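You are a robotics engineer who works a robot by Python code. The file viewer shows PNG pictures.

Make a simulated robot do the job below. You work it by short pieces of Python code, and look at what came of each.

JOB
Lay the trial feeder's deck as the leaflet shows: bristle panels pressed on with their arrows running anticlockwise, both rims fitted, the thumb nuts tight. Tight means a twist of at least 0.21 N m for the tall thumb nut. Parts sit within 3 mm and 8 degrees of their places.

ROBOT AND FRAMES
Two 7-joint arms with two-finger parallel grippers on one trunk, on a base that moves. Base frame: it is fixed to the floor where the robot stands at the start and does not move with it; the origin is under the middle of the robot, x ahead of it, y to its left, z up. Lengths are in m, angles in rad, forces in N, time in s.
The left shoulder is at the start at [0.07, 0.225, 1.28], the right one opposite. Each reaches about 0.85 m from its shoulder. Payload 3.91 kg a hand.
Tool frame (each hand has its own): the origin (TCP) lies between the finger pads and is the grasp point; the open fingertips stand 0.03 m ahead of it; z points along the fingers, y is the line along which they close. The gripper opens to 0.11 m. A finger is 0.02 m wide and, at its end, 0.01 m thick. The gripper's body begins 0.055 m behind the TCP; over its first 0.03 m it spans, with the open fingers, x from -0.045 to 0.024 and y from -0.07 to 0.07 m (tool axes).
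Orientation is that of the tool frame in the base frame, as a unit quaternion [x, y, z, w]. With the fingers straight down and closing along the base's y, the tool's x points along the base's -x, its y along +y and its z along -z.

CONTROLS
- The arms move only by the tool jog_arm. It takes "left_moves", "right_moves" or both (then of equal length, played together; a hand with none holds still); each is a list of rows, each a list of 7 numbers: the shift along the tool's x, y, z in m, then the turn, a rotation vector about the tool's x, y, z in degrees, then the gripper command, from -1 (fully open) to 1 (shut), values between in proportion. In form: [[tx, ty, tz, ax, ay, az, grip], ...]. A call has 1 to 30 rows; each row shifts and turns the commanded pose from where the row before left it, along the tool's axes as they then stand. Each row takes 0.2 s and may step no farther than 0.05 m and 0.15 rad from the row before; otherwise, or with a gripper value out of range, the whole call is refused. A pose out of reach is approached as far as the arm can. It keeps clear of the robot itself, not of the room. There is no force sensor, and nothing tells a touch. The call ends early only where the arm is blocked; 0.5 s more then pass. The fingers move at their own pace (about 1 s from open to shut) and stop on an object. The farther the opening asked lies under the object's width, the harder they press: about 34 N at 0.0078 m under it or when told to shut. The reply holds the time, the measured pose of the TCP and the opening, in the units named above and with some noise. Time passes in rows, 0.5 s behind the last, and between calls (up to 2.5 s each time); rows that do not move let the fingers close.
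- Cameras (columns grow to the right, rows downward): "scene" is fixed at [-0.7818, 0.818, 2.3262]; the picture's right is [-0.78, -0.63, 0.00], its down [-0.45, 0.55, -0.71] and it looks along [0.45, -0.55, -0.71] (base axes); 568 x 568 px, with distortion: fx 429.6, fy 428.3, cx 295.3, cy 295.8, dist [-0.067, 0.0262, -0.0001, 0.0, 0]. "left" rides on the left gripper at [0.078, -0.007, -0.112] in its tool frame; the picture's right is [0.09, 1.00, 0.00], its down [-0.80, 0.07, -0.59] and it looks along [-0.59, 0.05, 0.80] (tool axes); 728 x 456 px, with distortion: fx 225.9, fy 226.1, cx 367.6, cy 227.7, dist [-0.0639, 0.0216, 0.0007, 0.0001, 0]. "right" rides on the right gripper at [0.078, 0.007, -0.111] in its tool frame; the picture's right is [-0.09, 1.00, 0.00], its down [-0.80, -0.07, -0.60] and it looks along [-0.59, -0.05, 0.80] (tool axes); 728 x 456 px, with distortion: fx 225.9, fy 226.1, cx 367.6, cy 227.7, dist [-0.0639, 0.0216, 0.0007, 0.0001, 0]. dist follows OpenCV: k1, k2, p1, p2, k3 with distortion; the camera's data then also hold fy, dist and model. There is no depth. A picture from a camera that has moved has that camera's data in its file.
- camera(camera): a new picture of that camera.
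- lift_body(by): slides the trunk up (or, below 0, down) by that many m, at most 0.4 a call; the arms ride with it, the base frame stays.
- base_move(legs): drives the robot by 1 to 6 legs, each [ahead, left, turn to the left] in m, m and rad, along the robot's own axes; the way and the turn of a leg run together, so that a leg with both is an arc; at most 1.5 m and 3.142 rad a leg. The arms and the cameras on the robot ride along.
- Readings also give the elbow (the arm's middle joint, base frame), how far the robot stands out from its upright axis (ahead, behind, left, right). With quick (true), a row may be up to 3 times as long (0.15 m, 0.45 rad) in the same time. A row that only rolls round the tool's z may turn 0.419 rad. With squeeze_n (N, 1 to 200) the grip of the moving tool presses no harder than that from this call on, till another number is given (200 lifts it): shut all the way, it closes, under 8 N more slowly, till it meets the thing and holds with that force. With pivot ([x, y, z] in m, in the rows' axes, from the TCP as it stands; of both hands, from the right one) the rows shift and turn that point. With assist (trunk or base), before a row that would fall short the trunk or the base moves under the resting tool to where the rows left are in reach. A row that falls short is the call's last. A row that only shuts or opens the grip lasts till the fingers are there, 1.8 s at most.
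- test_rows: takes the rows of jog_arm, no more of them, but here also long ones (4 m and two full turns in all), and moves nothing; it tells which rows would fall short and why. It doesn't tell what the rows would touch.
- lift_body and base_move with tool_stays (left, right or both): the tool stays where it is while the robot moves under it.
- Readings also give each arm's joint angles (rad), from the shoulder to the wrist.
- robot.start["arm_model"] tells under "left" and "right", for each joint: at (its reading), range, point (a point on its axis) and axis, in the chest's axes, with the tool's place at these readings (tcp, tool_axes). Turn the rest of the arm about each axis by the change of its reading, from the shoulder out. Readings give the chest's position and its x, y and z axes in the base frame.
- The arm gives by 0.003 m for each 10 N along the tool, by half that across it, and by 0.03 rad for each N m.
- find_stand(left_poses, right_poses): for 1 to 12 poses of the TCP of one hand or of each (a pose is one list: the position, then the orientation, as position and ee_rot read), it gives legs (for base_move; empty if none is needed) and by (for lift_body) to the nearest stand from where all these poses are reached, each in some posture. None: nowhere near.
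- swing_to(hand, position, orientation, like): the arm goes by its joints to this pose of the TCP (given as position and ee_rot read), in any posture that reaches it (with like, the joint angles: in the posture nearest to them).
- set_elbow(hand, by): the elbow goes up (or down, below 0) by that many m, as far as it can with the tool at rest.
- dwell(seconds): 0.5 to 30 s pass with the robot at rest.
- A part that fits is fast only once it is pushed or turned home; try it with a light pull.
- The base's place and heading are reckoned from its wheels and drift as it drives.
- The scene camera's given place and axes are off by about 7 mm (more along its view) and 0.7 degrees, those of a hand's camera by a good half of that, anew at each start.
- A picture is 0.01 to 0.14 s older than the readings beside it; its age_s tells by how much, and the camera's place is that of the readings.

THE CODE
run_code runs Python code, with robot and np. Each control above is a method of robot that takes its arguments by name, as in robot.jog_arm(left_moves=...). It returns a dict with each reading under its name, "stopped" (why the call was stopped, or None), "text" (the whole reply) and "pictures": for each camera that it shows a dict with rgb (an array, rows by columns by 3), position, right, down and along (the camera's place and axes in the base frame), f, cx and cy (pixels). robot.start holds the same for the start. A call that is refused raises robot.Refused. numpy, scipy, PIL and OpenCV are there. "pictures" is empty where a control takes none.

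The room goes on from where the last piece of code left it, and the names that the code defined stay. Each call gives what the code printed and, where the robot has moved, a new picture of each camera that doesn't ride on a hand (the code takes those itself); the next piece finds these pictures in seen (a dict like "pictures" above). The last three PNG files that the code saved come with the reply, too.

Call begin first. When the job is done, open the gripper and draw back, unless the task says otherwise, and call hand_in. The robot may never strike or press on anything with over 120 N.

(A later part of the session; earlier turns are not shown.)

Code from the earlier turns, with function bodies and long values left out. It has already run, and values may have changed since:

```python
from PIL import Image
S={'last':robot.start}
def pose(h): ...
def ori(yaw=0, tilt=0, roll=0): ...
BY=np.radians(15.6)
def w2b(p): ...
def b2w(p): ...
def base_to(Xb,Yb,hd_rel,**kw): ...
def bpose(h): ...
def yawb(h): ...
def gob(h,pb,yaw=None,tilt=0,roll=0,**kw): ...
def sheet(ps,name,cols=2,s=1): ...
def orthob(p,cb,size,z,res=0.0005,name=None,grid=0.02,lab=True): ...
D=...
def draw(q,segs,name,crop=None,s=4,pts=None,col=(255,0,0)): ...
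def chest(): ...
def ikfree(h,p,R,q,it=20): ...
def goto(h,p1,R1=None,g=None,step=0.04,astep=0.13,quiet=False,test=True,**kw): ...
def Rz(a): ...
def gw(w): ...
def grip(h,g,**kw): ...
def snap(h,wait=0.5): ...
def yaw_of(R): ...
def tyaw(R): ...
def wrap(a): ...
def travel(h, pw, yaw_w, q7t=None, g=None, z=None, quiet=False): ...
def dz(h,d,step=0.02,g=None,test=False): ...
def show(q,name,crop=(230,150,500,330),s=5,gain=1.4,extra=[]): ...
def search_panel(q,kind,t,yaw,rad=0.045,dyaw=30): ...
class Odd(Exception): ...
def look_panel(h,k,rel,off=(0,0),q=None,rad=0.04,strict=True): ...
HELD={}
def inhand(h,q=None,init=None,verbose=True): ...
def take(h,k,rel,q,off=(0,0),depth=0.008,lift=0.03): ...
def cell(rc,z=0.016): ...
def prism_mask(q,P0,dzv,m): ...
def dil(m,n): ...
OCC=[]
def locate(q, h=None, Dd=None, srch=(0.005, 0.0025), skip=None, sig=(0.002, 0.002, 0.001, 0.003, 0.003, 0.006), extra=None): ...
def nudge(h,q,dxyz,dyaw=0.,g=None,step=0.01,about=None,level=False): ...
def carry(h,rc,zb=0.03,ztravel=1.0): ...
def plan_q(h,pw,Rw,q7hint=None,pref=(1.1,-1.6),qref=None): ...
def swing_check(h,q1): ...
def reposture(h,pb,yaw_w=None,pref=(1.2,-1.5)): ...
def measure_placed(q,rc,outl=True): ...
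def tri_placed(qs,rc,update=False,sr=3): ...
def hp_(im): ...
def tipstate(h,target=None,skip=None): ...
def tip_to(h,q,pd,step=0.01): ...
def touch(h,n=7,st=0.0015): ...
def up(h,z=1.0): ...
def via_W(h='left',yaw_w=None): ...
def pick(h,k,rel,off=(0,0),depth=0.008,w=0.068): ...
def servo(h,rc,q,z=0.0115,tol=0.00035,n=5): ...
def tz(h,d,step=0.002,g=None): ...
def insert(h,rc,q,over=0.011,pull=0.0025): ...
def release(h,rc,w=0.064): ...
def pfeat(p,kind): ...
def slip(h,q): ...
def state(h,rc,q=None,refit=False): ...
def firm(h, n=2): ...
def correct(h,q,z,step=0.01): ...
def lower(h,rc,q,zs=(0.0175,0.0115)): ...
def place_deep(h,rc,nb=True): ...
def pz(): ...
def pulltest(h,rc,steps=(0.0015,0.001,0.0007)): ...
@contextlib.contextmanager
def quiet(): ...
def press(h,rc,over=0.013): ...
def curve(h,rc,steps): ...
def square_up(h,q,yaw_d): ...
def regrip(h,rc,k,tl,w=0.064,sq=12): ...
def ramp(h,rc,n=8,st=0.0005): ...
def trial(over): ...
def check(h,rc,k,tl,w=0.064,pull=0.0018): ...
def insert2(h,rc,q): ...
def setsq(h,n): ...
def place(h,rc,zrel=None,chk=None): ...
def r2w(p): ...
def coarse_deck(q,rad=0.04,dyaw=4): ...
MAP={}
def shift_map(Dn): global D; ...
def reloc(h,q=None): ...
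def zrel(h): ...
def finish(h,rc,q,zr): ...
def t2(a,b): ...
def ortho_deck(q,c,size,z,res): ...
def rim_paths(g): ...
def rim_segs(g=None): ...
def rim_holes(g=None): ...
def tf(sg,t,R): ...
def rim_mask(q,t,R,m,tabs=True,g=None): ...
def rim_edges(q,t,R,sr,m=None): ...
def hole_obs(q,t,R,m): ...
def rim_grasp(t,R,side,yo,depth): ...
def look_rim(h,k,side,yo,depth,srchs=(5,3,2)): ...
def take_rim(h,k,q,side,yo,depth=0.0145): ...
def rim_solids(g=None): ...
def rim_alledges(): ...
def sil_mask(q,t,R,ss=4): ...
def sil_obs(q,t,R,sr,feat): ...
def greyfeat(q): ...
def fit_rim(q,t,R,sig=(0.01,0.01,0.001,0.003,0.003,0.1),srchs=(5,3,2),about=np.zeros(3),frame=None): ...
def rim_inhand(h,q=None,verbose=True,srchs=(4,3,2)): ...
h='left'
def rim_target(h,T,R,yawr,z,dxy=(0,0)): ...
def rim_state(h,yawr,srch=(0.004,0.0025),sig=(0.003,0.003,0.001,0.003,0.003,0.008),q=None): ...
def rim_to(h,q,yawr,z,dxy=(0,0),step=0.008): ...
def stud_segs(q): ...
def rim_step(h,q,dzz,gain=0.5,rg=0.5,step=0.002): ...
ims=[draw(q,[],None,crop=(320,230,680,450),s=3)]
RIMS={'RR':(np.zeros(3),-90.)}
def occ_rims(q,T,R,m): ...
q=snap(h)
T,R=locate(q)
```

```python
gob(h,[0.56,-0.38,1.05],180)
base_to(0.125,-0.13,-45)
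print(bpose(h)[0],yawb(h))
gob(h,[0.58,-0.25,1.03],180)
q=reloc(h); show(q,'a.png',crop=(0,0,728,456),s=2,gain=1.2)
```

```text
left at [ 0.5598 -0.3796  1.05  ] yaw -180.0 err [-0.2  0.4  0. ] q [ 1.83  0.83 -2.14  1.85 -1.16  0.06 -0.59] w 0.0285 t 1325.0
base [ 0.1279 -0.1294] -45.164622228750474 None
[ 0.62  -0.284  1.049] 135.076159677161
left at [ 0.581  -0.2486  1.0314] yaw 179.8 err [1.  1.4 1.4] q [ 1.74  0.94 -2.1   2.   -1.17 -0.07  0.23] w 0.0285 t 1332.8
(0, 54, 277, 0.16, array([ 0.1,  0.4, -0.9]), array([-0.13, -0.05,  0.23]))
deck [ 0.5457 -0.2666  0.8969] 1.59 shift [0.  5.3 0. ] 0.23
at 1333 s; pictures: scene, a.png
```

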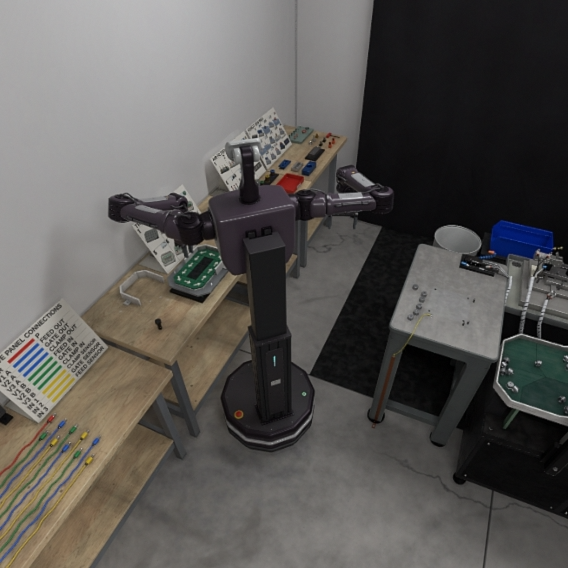

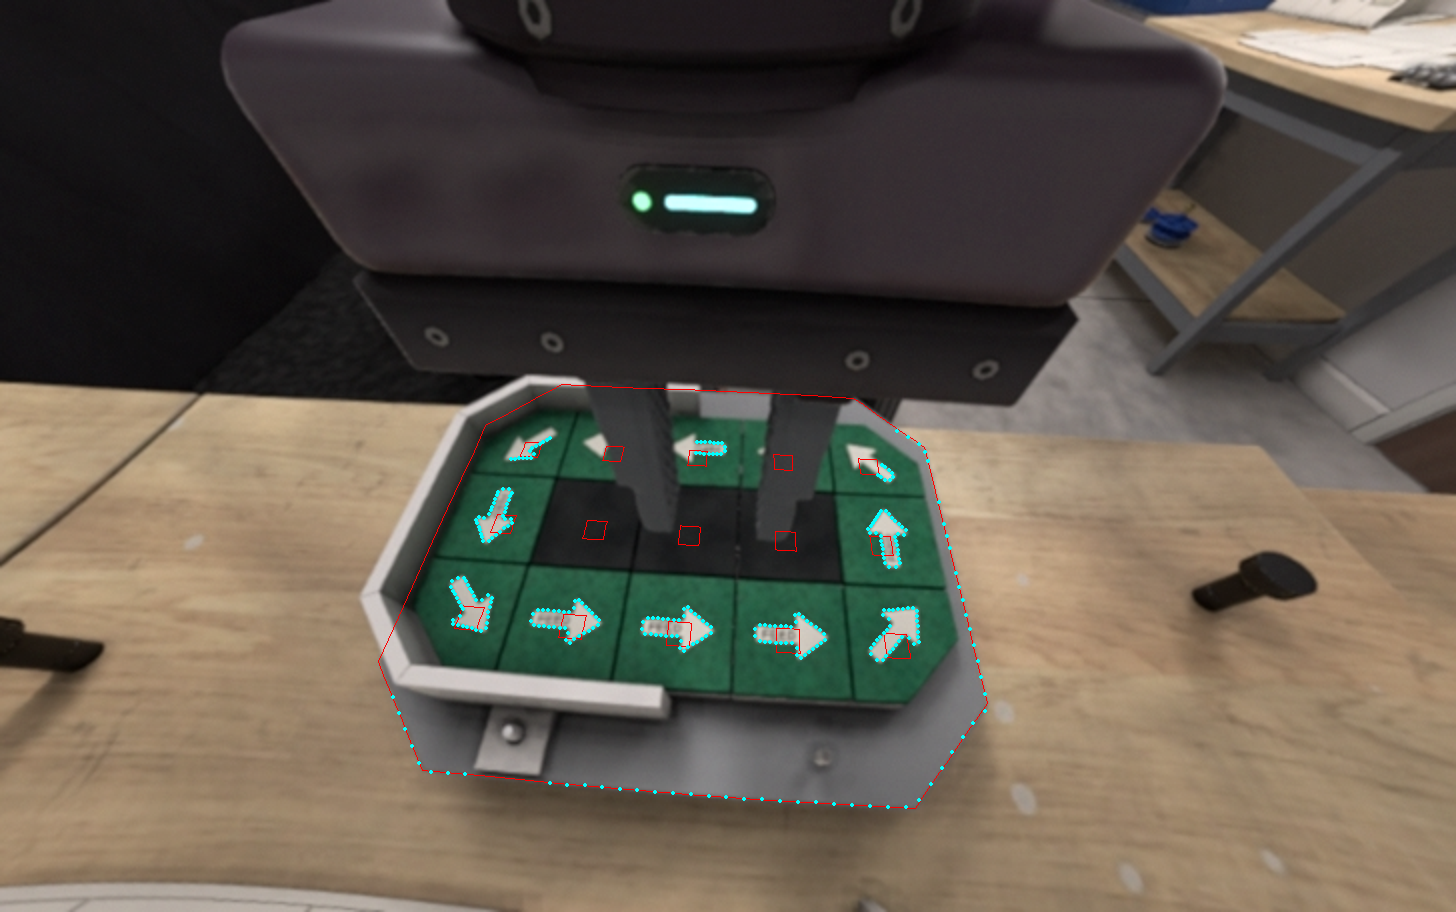

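```python
travel(h,b2w([0.64,-0.10,1.02]),BY+np.radians(-135))
travel(h,b2w([0.79,-0.06,1.02]),BY+np.radians(-90))
q=snap(h); orthob(q,(0.79,-0.08),0.32,0.839+0.0395,res=0.0004,name='a.png'); sheet([q],'b.png',cols=1,s=2)
```

```text
left at [ 0.6397 -0.099   1.0202] yaw -134.8 err [-0.3  1.   0.2] q [ 1.73  1.49 -2.1   2.05 -1.23 -0.16  0.53] t 1335.0
left at [ 0.7923 -0.0624  1.0186] yaw -89.9 err [ 2.3 -2.4 -1.4] q [ 1.66  1.34 -2.04  1.44 -1.2   0.07  0.9 ] t 1336.7
at 1337 s; pictures: scene, a.png, b.png
```

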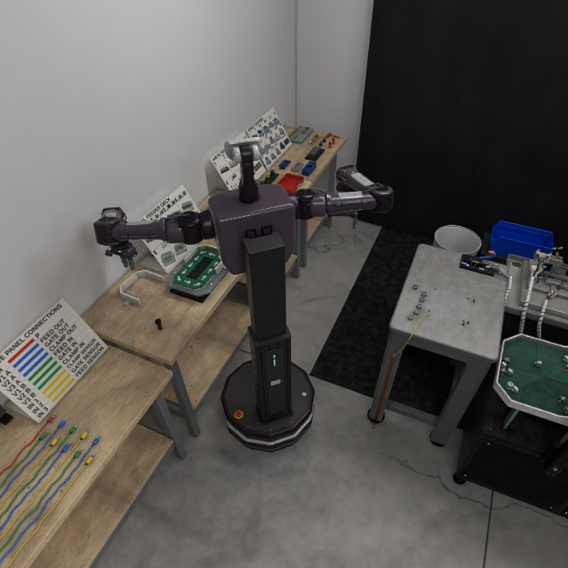

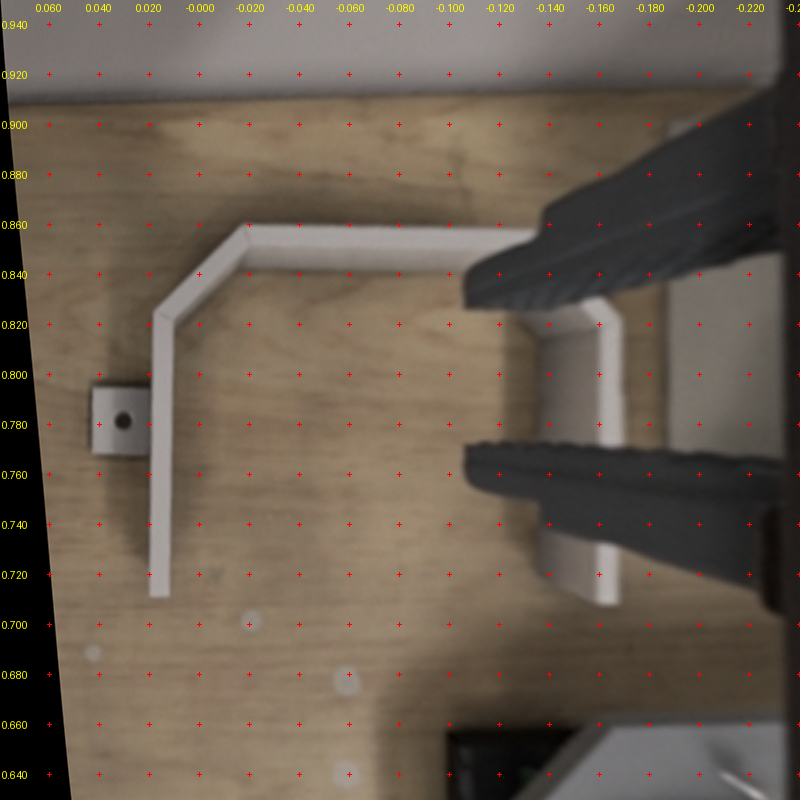

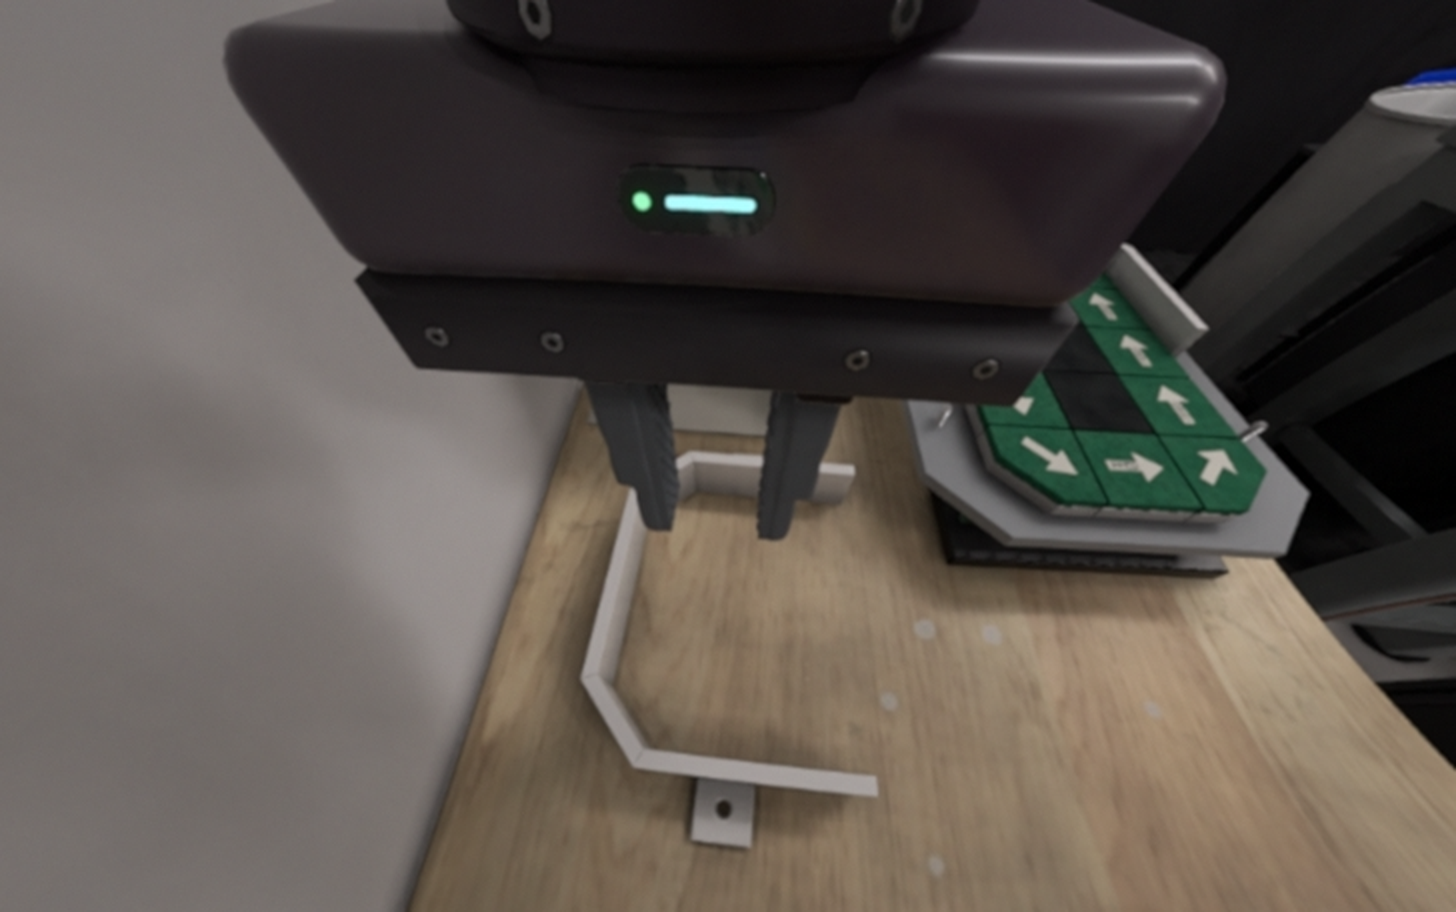

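```python
MAP['RL']=np.r_[b2w([0.7095,-0.074,0.839]),BY+np.radians(-0.9)]
q=look_rim(h,'RL',1,0.027,-0.02); t,R=q['rim']
p1,R1=rim_grasp(t,R,1,0.027,-0.02); print(w2b(p1))
travel(h,[*p1[:2],1.0],tyaw(R1),g=gw(0.03)); print('elbow',w2b(S['last']['left_elbow']) if 'left_elbow' in S['last'] else [k for k in S['last']])
goto(h,p1,R1,step=0.015)
q=look_rim(h,'RL',1,0.027,0.0145); show(q,'a.png',crop=(0,0,728,456),s=2,gain=1.2)
```

```text
RL [ 0.709  -0.0734  0.8401] -0.85 (177, 0.12, 1) to grasp [12.2 62.7 89.5] [-0.18  0.02  0.8 ]
[ 0.8554 -0.0486  0.9296]
left at [ 0.8527 -0.0475  0.9991] yaw -91.4 err [-2.6  1.1 -0.9] q [ 1.59  1.19 -2.05  1.11 -1.14  0.21  0.72] t 1339.6
elbow [0.6161 0.0869 1.3761]
left at [ 0.8562 -0.0493  0.9297] yaw -90.4 err [ 0.8 -0.7  0.1] q [ 1.37  1.06 -2.05  0.92 -0.98  0.3   0.75] w 0.0307 t 1341.1
RL [ 0.7078 -0.0753  0.8397] -0.83 (136, 0.16, 1) to grasp [-0.2 -1.5 36.2] [-0.34  0.03  0.3 ]
at 1342 s; pictures: scene, a.png
```

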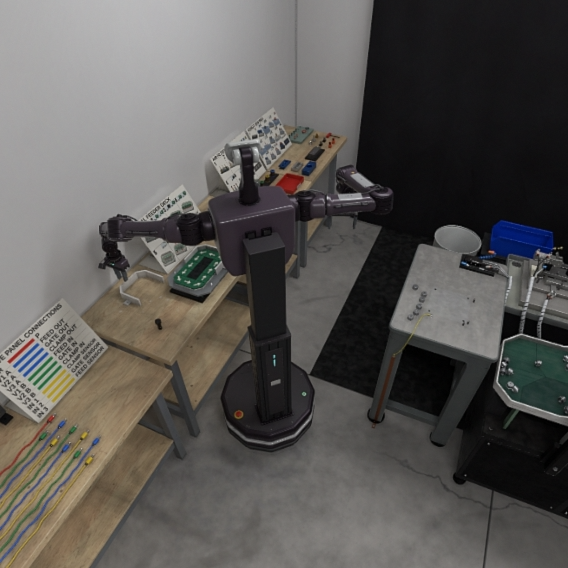

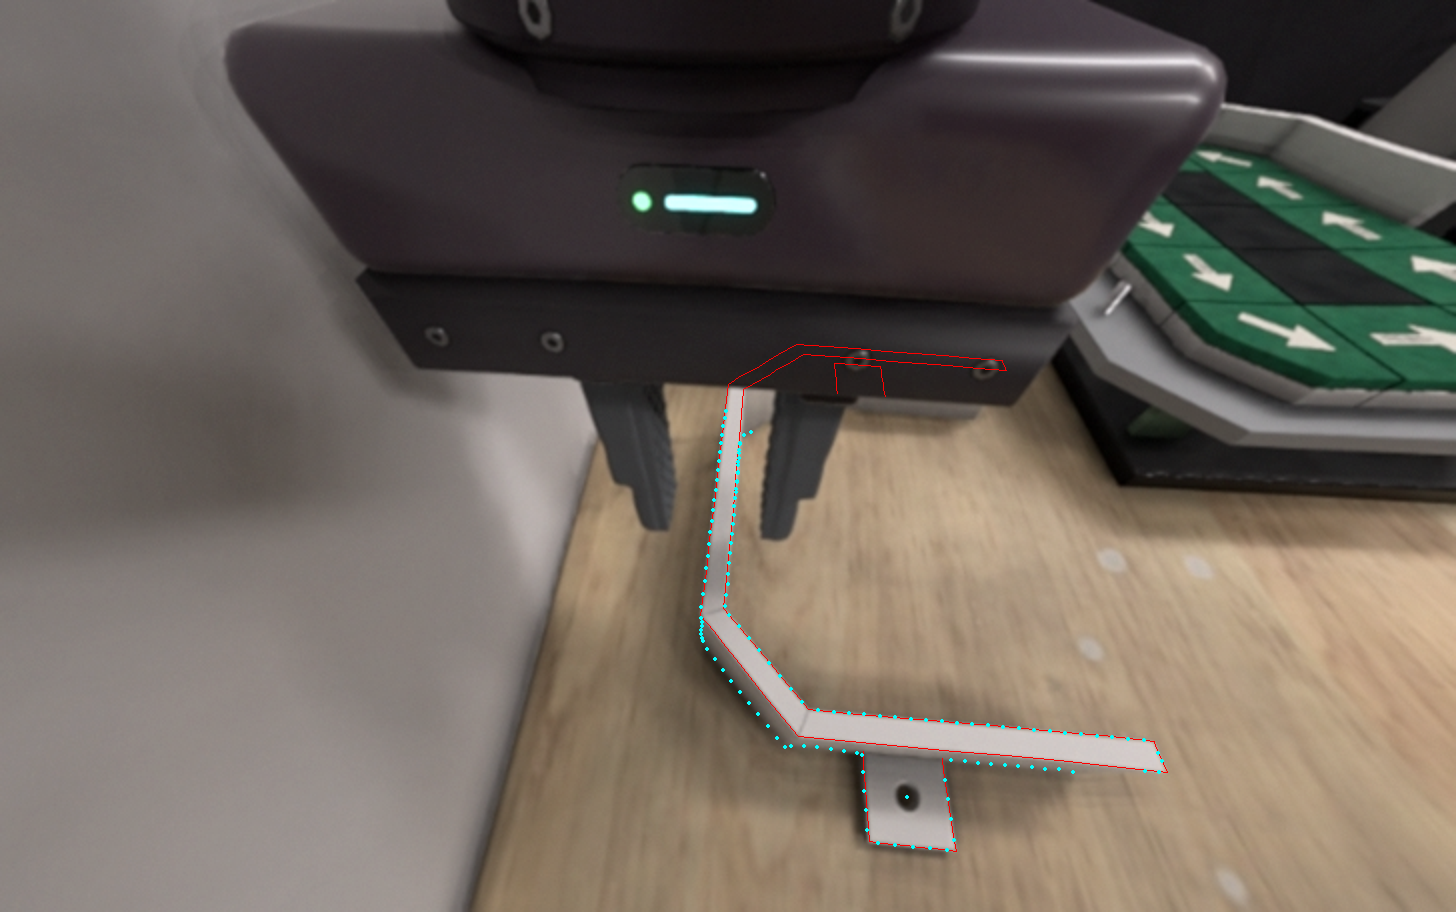

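```python
q=take_rim(h,'RL',q,1,0.027); show(q,'a.png',crop=(0,0,728,456),s=2,gain=1.2); print(bpose(h)[0],S['last']['left_joint angles'])
```

```text
RL [ 0.7066 -0.0743  0.8387] -0.71 (115, 0.16, 1) to grasp [ 1.1 -0.3  0.3] [ 0.02 -0.32 -0.21]
RL [ 0.7078 -0.074   0.8395] -0.77 (118, 0.16, 1) to grasp [-0.2  1.1  0.6] [0.17 0.08 0.23]
closed 0.0076
in hand RL tips in rim frame [145.9   27.36  24.34] tilt(rim x,y up) [-0.02  0.18] yaw -90.09 (90, 0.17, 1) 0.0076
in hand RL tips in rim frame [146.02  27.39  24.71] tilt(rim x,y up) [-0.05  0.24] yaw -90.17 (90, 0.17, 1) 0.0075
[ 0.8532 -0.0499  0.9088] [1.306, 1.033, -2.023, 0.883, -0.93, 0.298, 0.759]
at 1347 s; pictures: scene, a.png
```

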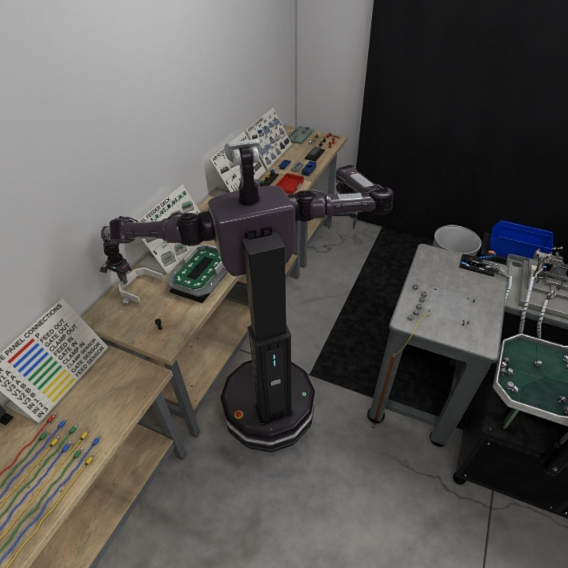

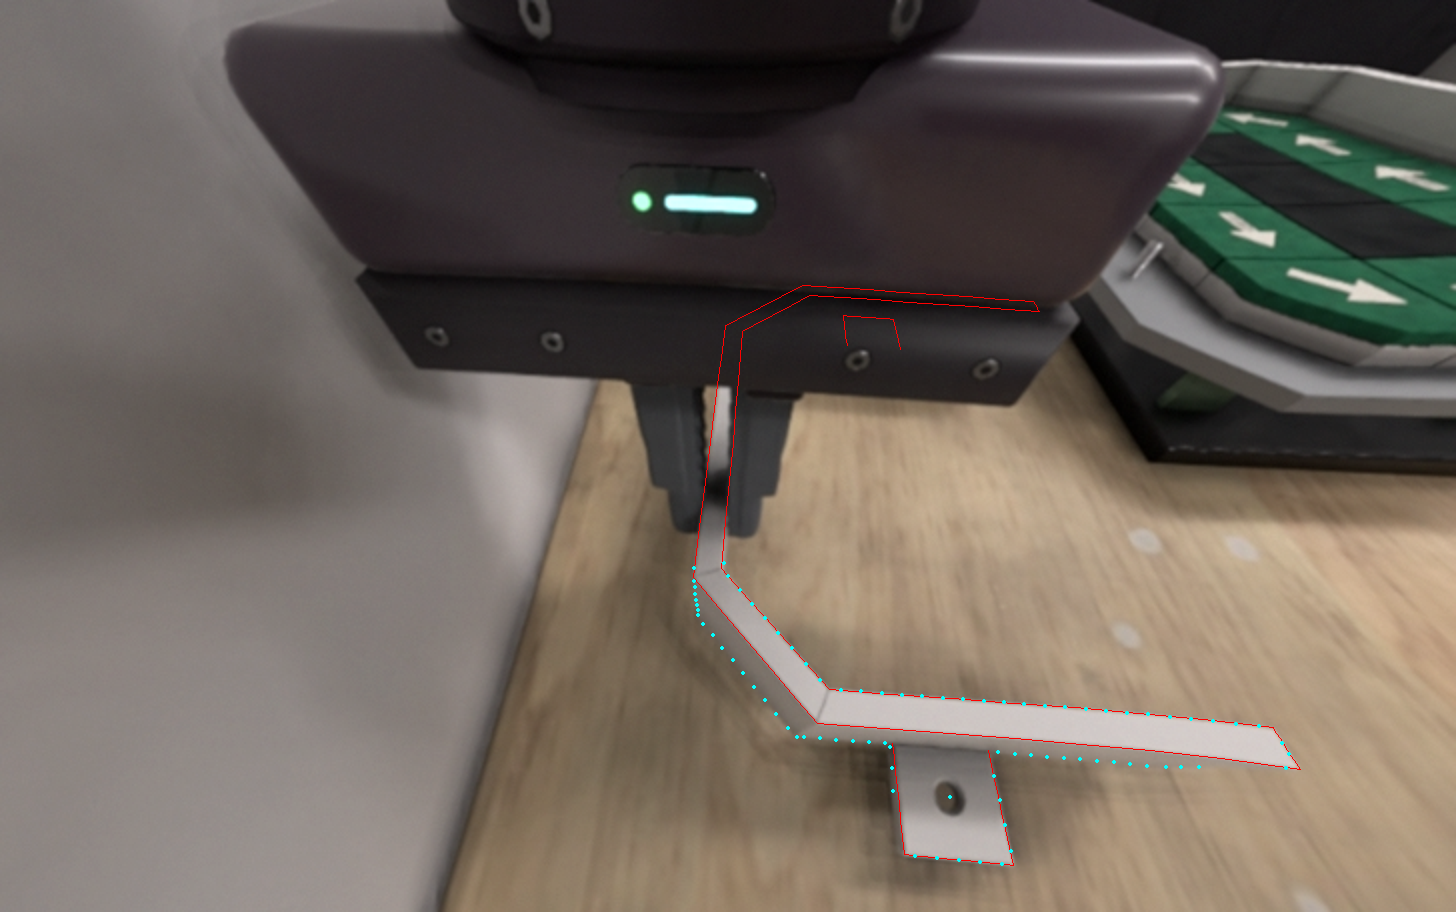

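```python
gob(h,[0.85,-0.015,0.93],step=0.012)
q=rim_inhand(h)
gob(h,[0.82,-0.015,1.045],step=0.02)
gob(h,[0.68,-0.03,1.05],step=0.025)
base_to(0.105,-0.45,0)
print(bpose(h)[0],yawb(h),S['last']['left_joint angles'])
p1,R1=rim_target(h,D[:3],Rz(D[3]),90,0.085); print(w2b(p1))
c,C=chest(); qe=np.array(S['last']['left_joint angles']); p0,R0=pose(h)
for s_ in np.linspace(0.1,1,10): qe,e=ikfree(h,C.T@(p0+s_*(p1-p0)-c),C.T@ori(np.degrees(tyaw(R0)+s_*wrap(tyaw(R1)-tyaw(R0)))).as_matrix(),qe)
print(qe,e)
```

```text
left at [ 0.8508 -0.013   0.93  ] yaw -90.5 err [0.8 2.  0. ] q [ 1.37  1.15 -2.06  0.98 -0.95  0.28  0.72] w 0.0075 t 1348.6
in hand RL tips in rim frame [145.98  27.39  24.76] tilt(rim x,y up) [0.01 0.28] yaw -90.21 (91, 0.15, 1) 0.0075
left at [ 0.8206 -0.0144  1.0436] yaw -90.5 err [ 0.6  0.6 -1.4] q [ 1.66  1.41 -1.93  1.34 -1.31  0.08  0.71] w 0.0075 t 1350.7
left at [ 0.6779 -0.0314  1.0516] yaw -90.3 err [-2.1 -1.4  1.6] q [ 1.66  1.7  -1.86  1.98 -1.38 -0.09  1.05] w 0.0075 t 1352.3
base [ 0.103  -0.4442] -0.015547972441606783 None
[0.4302 0.0123 1.0516] -45.507160699237225 [1.658, 1.712, -1.859, 2.0, -1.395, -0.101, 1.059]
[ 0.5141 -0.1215  1.0367]
[ 1.6019  1.2004 -1.8692  1.933  -1.3156 -0.0876  2.315 ] 4.5016432057013433e-07
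at 1357 s; pictures: scene
```

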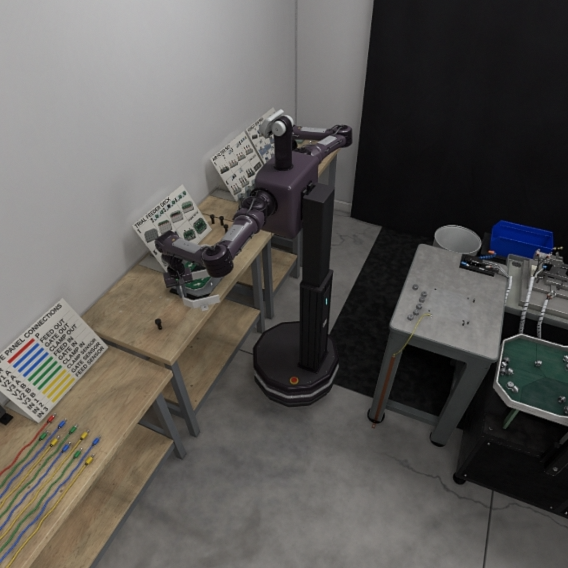

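```python
travel(h,p1,tyaw(R1))
def reloc2(h,extra=None,q=None):
    q=q or snap(h); qq=dict(q)
    if extra is not None: qq['mask']=q['mask']|dil(extra(q),3)
    qq=reloc(h,qq); qq['mask']=q['mask']; return qq
def heldrim(q):
    k,tl,Rl=HELD[h]; tp,Rt=q['tool']; return rim_mask(q,tp+Rt.apply(tl),Rt*Rl,np.zeros((456,728),np.uint8))
q=reloc2(h,heldrim); q=rim_state(h,90,q=q); show(q,'a.png',crop=(0,0,728,456),s=2,gain=1.2,extra=stud_segs(q))
```

```text
left at [ 0.5143 -0.1197  1.0373] yaw 1.2 err [0.2 1.7 0.6] q [ 1.58  1.23 -1.85  1.95 -1.31 -0.1   2.3 ] t 1358.5
(0, 32, 268, 0.19, array([ 0.5, -1.1, -1. ]), array([ 0.1 ,  0.06, -0.19]))
deck [ 0.5469 -0.2668  0.8969] 1.40 shift [ 1.2 -0.1  0. ] -0.19
rim in deck [-2.97  1.58 87.14] [-0.53  0.34 -0.25] holes [[103.5, 71.1, 85.9], [-108.9, 72.0, 87.1]] (0, 32, 268, 0.19) z 1.0376 [0.0056 0.0049]
at 1359 s; pictures: scene, a.png
```

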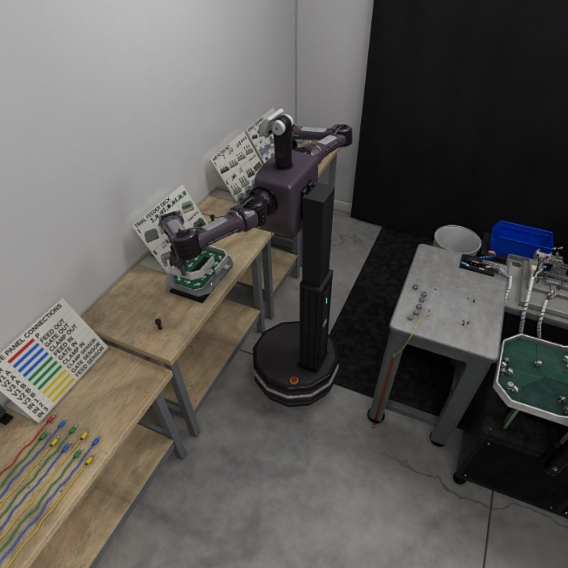

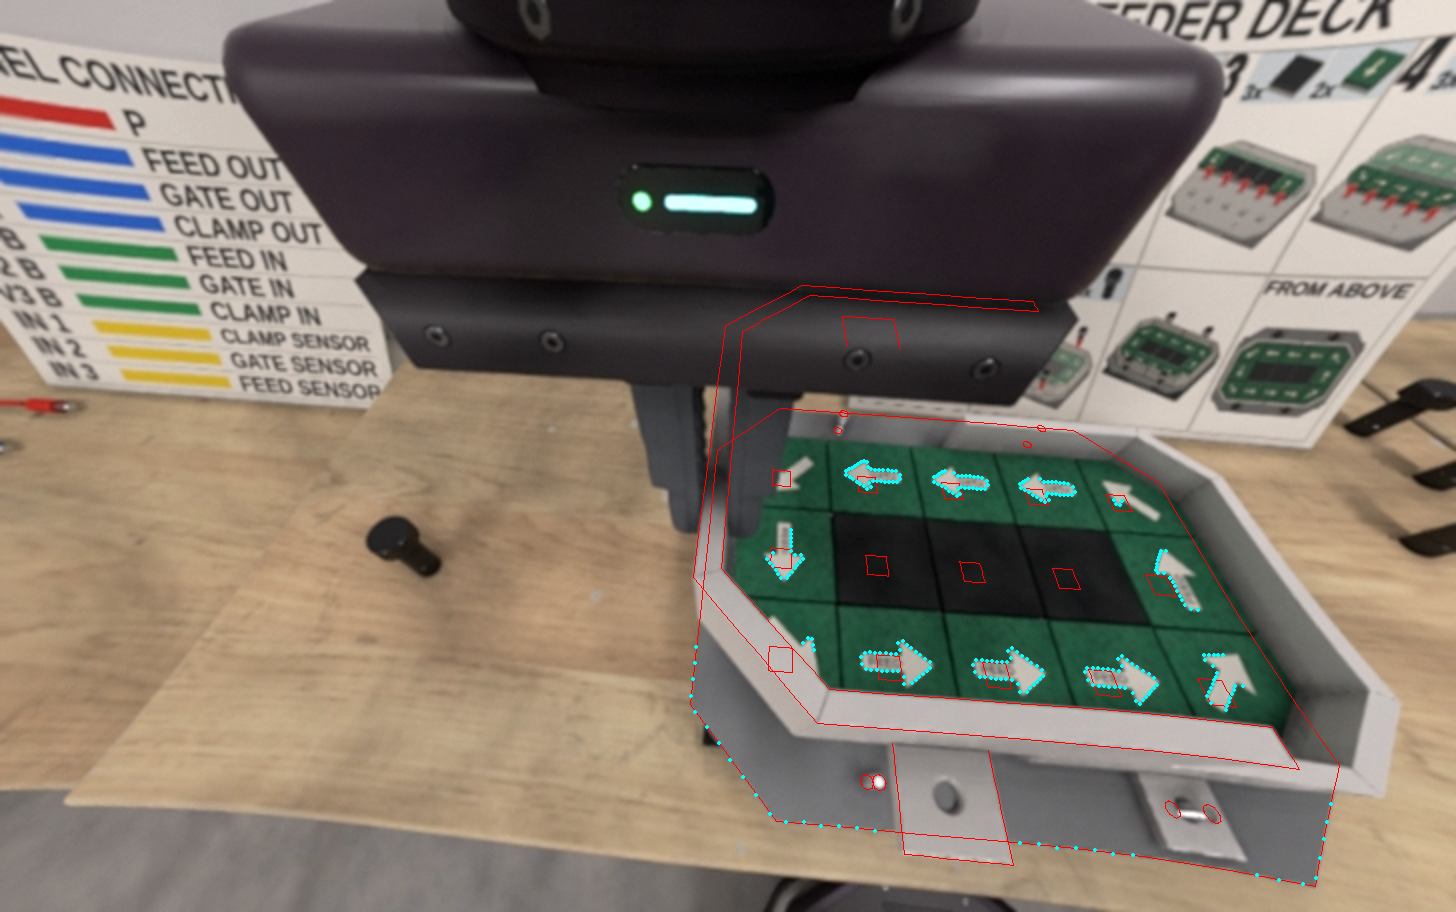

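```python
rim_to(h,q,90,0.05,dxy=(0,0.0035),step=0.012); q=rim_state(h,90)
rim_to(h,q,90,0.044,dxy=(0,0.003),step=0.004); q=rim_state(h,90)
assert q['rerr'][0][1]>0.0012
dz(h,-0.014,step=0.004); q=rim_state(h,90)
rim_to(h,q,90,0.025,dxy=(0,0.0008),step=0.002); q=rim_state(h,90)
show(q,'a.png',crop=(0,0,728,456),s=2,gain=1.2,extra=stud_segs(q))
draw(q,[],'b.png',crop=(420,330,728,456),s=5)
```

```text
rim in deck [ 0.11  2.38 48.7 ] [ 0.3  -0.24  0.13] holes [[106.2, 72.6, 49.5], [-106.2, 72.1, 48.6]] (0, 24, 265, 0.17) z 0.9994 [0.0053 0.005 ]
rim in deck [ 0.31  3.13 43.27] [ 0.28 -0.28  0.14] holes [[106.3, 73.4, 44.1], [-106.1, 72.9, 43.1]] (0, 23, 269, 0.16) z 0.9941 [0.0053 0.005 ]
rim in deck [-0.08  3.11 29.19] [ 0.27 -0.28  0.15] holes [[105.9, 73.4, 30.0], [-106.5, 72.8, 29.0]] (0, 21, 225, 0.16) z 0.9810 [0.0053 0.005 ]
rim in deck [ 0.48  1.03 25.58] [-0.29  0.16  0.14] holes [[106.5, 71.3, 24.9], [-105.9, 70.8, 25.5]] (0, 21, 204, 0.18) z 0.9760 [0.0053 0.005 ]
at 1366 s; pictures: scene, a.png, b.png
```

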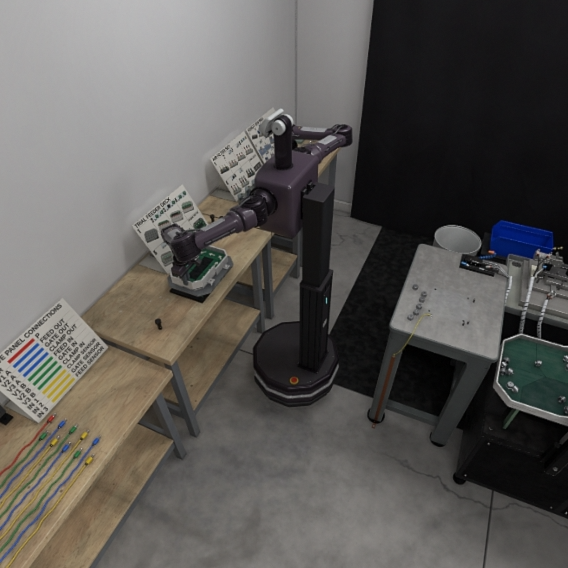

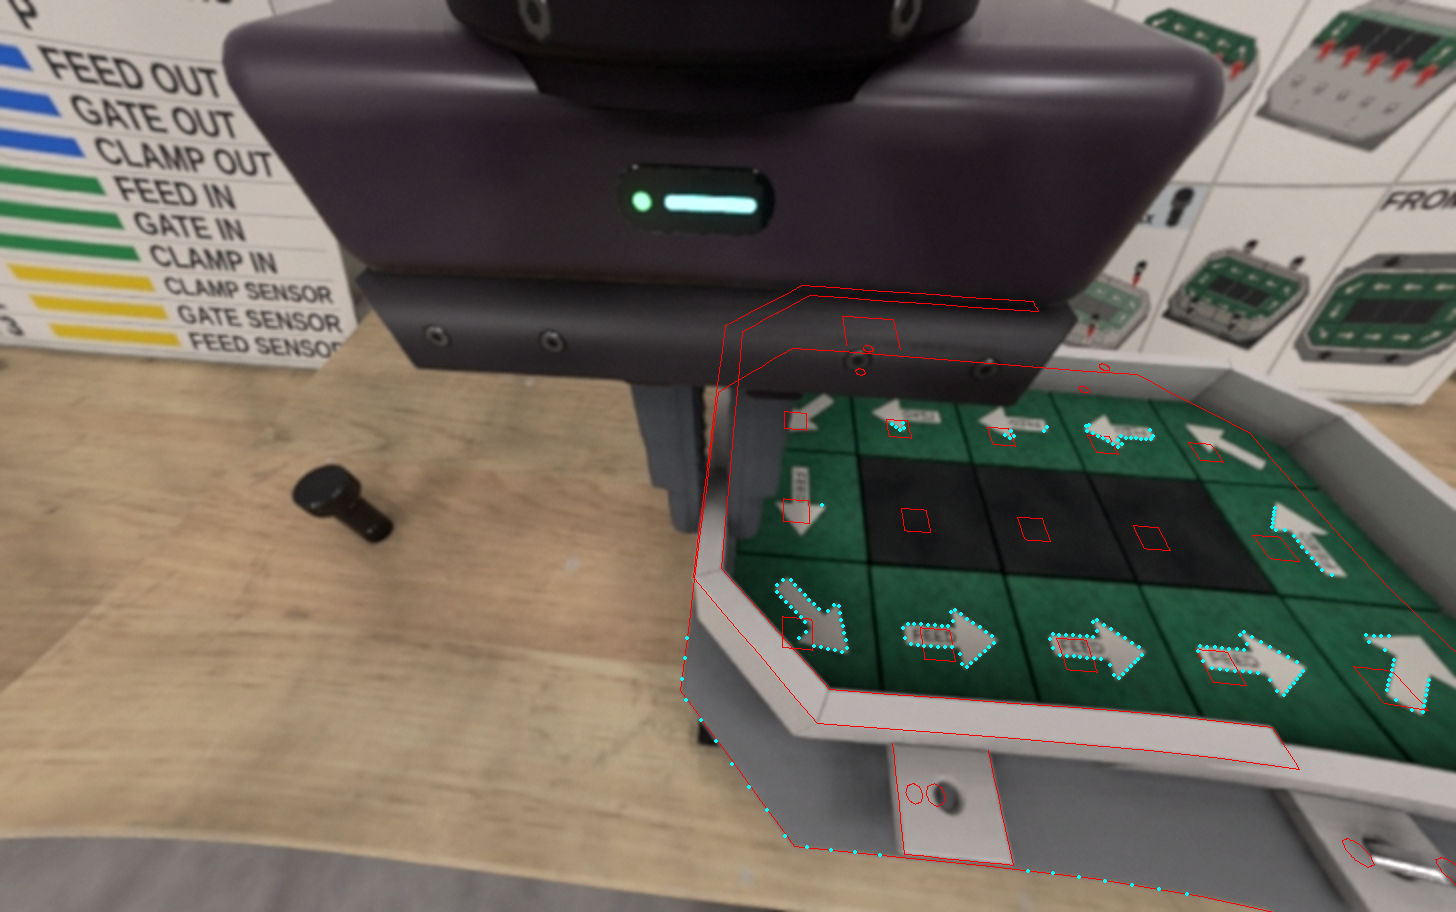

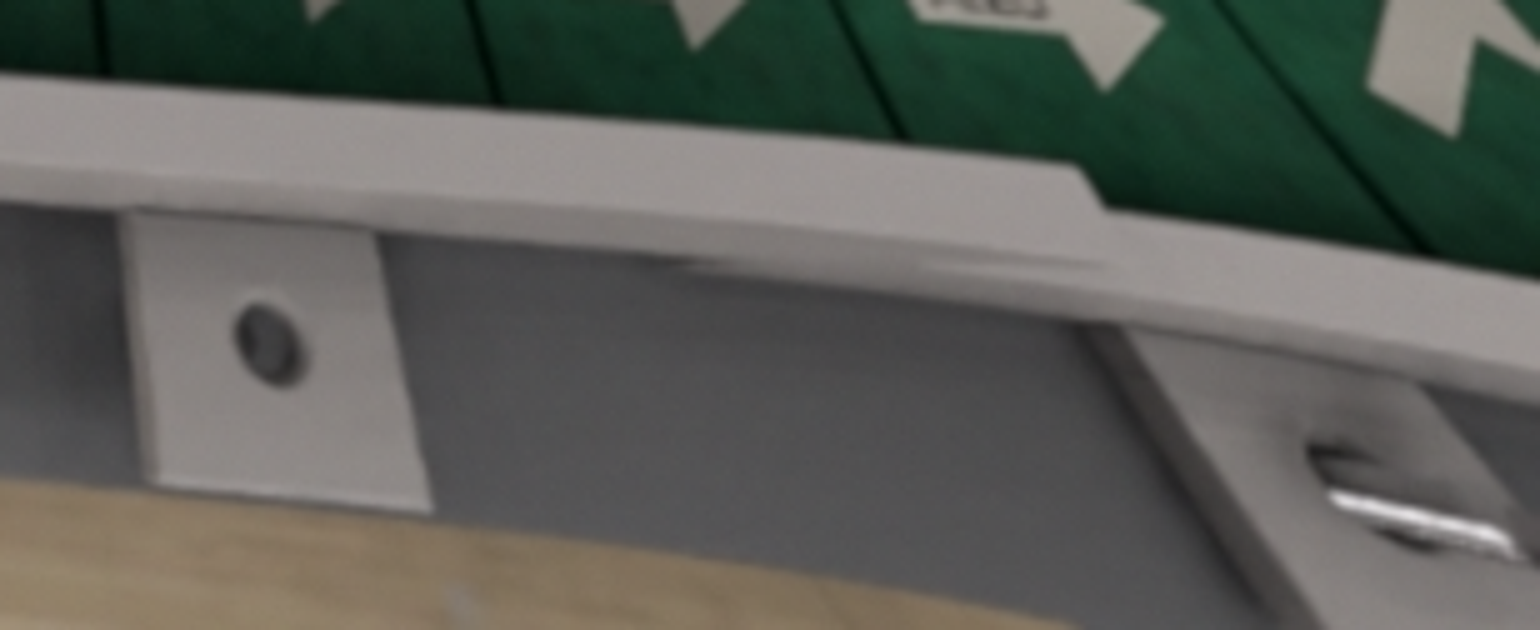

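```python
ims=[]
for d_ in (-0.004,-0.003,-0.003,-0.004):
    z0=q['rerr'][0][2]
    rim_step(h,q,d_); q=rim_state(h,90); ims.append(draw(q,[],None,crop=(430,360,520,440),s=4))
    if abs(pz()[0][0]-0.0053)>0.0006: break
Image.fromarray(np.hstack(ims)).save('a.png')
```

```text
rim in deck [-0.14  0.31 22.  ] [-0.29  0.2   0.17] holes [[105.9, 70.6, 21.3], [-106.5, 70.0, 22.0]] (0, 21, 195, 0.15) z 0.9716 [0.0054 0.005 ]
rim in deck [ 0.37  0.27 18.53] [-0.23  0.14  0.17] holes [[106.4, 70.6, 18.0], [-106.0, 69.9, 18.5]] (0, 19, 186, 0.16) z 0.9693 [0.0053 0.005 ]
rim in deck [-0.4  -0.82 15.87] [ 0.11  0.05 -0.14] holes [[106.0, 68.9, 15.9], [-106.4, 69.4, 16.1]] (0, 20, 184, 0.15) z 0.9679 [0.0053 0.005 ]
rim in deck [-0.48 -0.02 10.91] [ 0.07  0.02 -0.04] holes [[105.8, 69.9, 10.9], [-106.6, 70.0, 11.0]] (0, 19, 177, 0.17) z 0.9625 [0.0055 0.0049]
at 1371 s; pictures: scene, a.png
```

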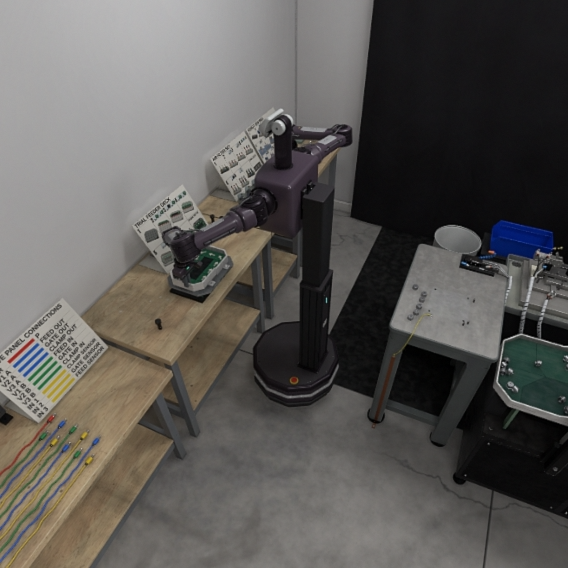

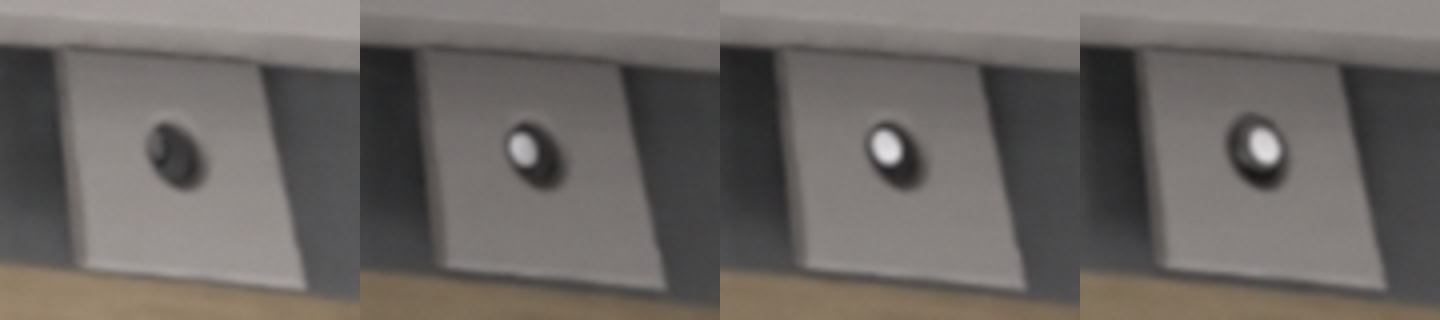

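```python
ims=[]
for d_ in (-0.005,-0.004,-0.002):
    rim_step(h,q,d_); q=rim_state(h,90); ims.append(draw(q,[],None,crop=(430,360,520,440),s=4))
tz(h,0.0015); q=rim_state(h,90)
Image.fromarray(np.hstack(ims)).save('a.png')
show(q,'b.png',crop=(0,0,728,456),s=2,gain=1.2)
```

```text
rim in deck [-0.47 -0.1   6.09] [ 0.1   0.09 -0.15] holes [[105.9, 69.6, 6.0], [-106.5, 70.2, 6.4]] (0, 18, 172, 0.18) z 0.9581 [0.0054 0.005 ]
rim in deck [-0.26 -0.59  1.72] [ 0.1   0.06 -0.16] holes [[106.1, 69.1, 1.7], [-106.3, 69.7, 2.0]] (0, 18, 165, 0.17) z 0.9536 [0.0054 0.005 ]
rim in deck [ 0.24 -0.02  0.26] [-0.06  0.05 -0.11] holes [[106.6, 69.8, 0.1], [-105.8, 70.2, 0.3]] (0, 21, 168, 0.18) z 0.9513 [0.0053 0.0049]
rim in deck [ 0.08 -0.8  -0.09] [-0.05  0.07 -0.18] holes [[106.5, 68.9, -0.3], [-105.9, 69.5, -0.0]] (0, 21, 165, 0.17) z 0.9506 [0.0051 0.0046]
at 1376 s; pictures: scene, a.png, b.png
```

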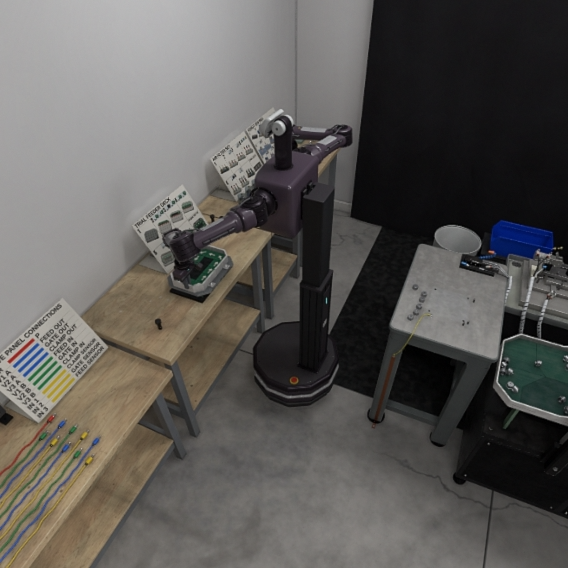

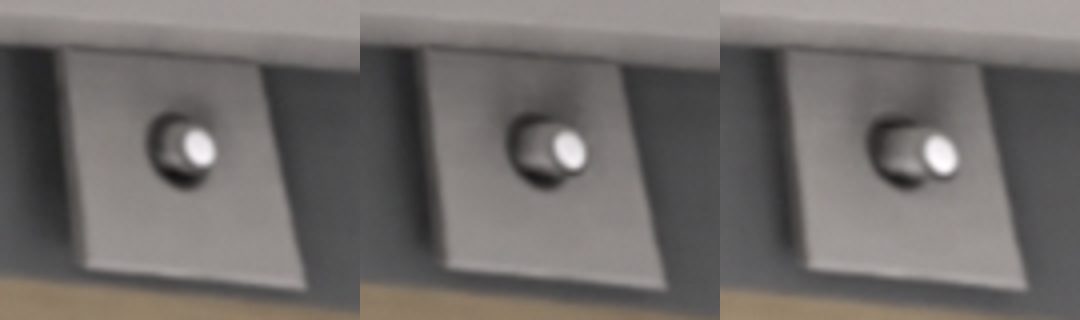

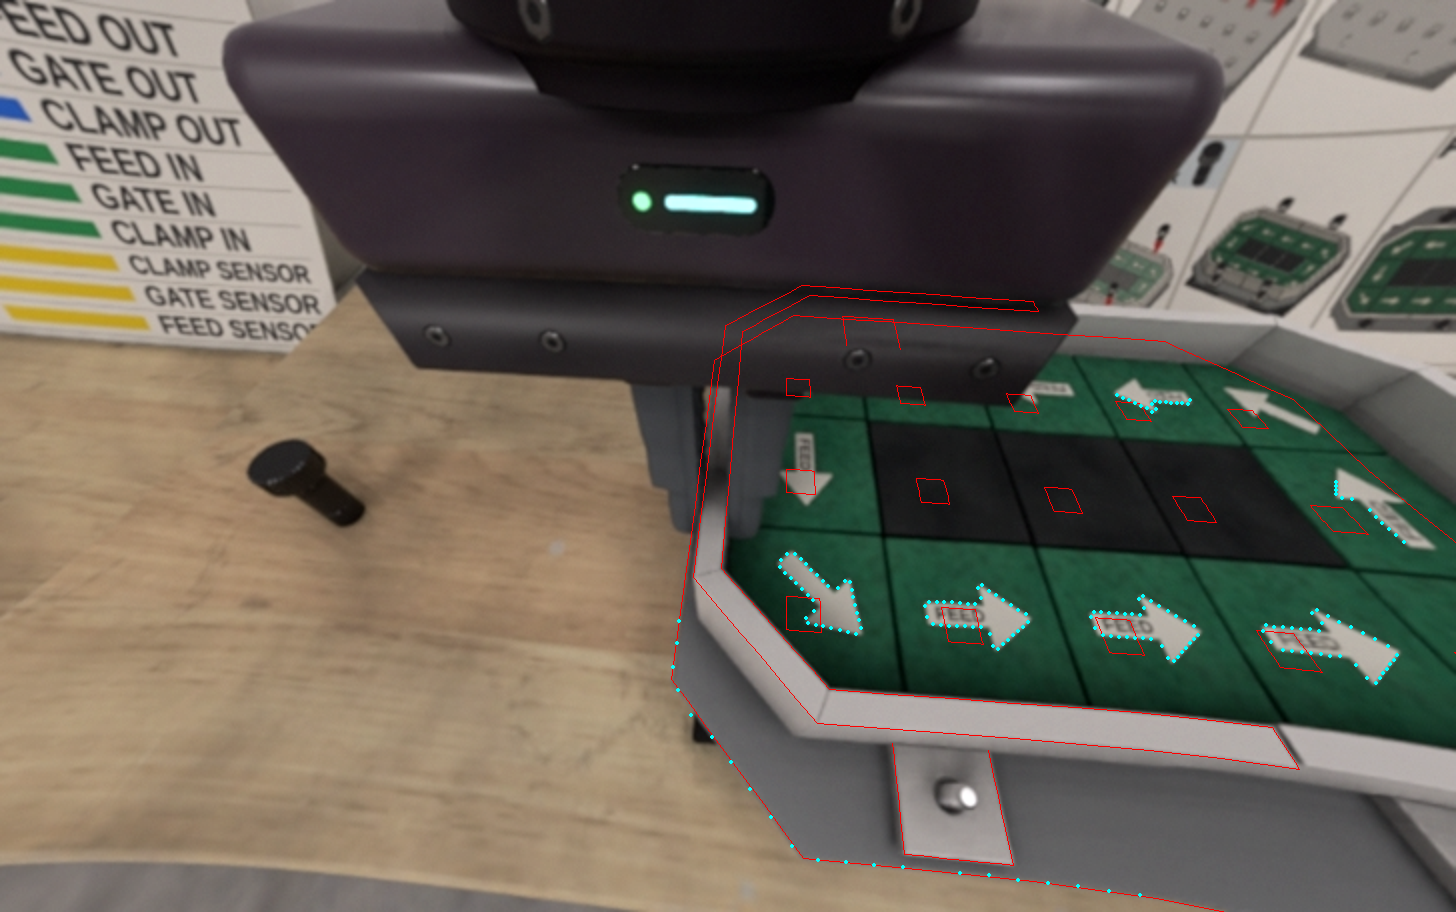

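```python
tz(h,-0.0007)
print(grip(h,gw(0.028))); HELD[h]=None; RIMS['RL']=(np.zeros(3),90.)
dz(h,0.03,step=0.008); dz(h,0.04,step=0.02)
def rims_segs(q): T,R=q['deck']; return sum([tf(rim_segs(),T,R*Rz(np.radians(y))) for t,y in RIMS.values()],[])
travel(h,b2w([0.54,-0.26,1.03]),BY,g=-1)
q=snap(h); T,R=locate(q); print(q['dinf']); qa=q
show(q,'a.png',crop=(150,150,580,456),s=3,gain=1.2,extra=rims_segs(q))
travel(h,b2w([0.58,-0.26,1.03]),BY+np.pi)
q=snap(h); T,R=locate(q); print(q['dinf']); qb=q
show(q,'b.png',crop=(150,150,580,456),s=3,gain=1.2,extra=rims_segs(q))
```

```text
0.0285
left at [ 0.5392 -0.2582  1.029 ] yaw -0.2 err [-0.8  1.8 -1. ] q [ 1.54  0.8  -1.81  1.89 -1.33 -0.12  2.65] t 1382.3
(0, 25, 324, 0.15, array([ 0.3, -1.3, -0.3]), array([ 0.07, -0.03,  0.06]))
left at [ 0.5827 -0.2588  1.029 ] yaw -179.9 err [ 2.7  1.2 -1. ] q [ 1.83  0.62 -2.22  1.76 -1.05  0.11 -0.46] t 1388.0
(0, 33, 272, 0.18, array([ 0.6, -0.8,  0.3]), array([-0.03, -0.14,  0.02]))
at 1388 s; pictures: scene, a.png, b.png
```

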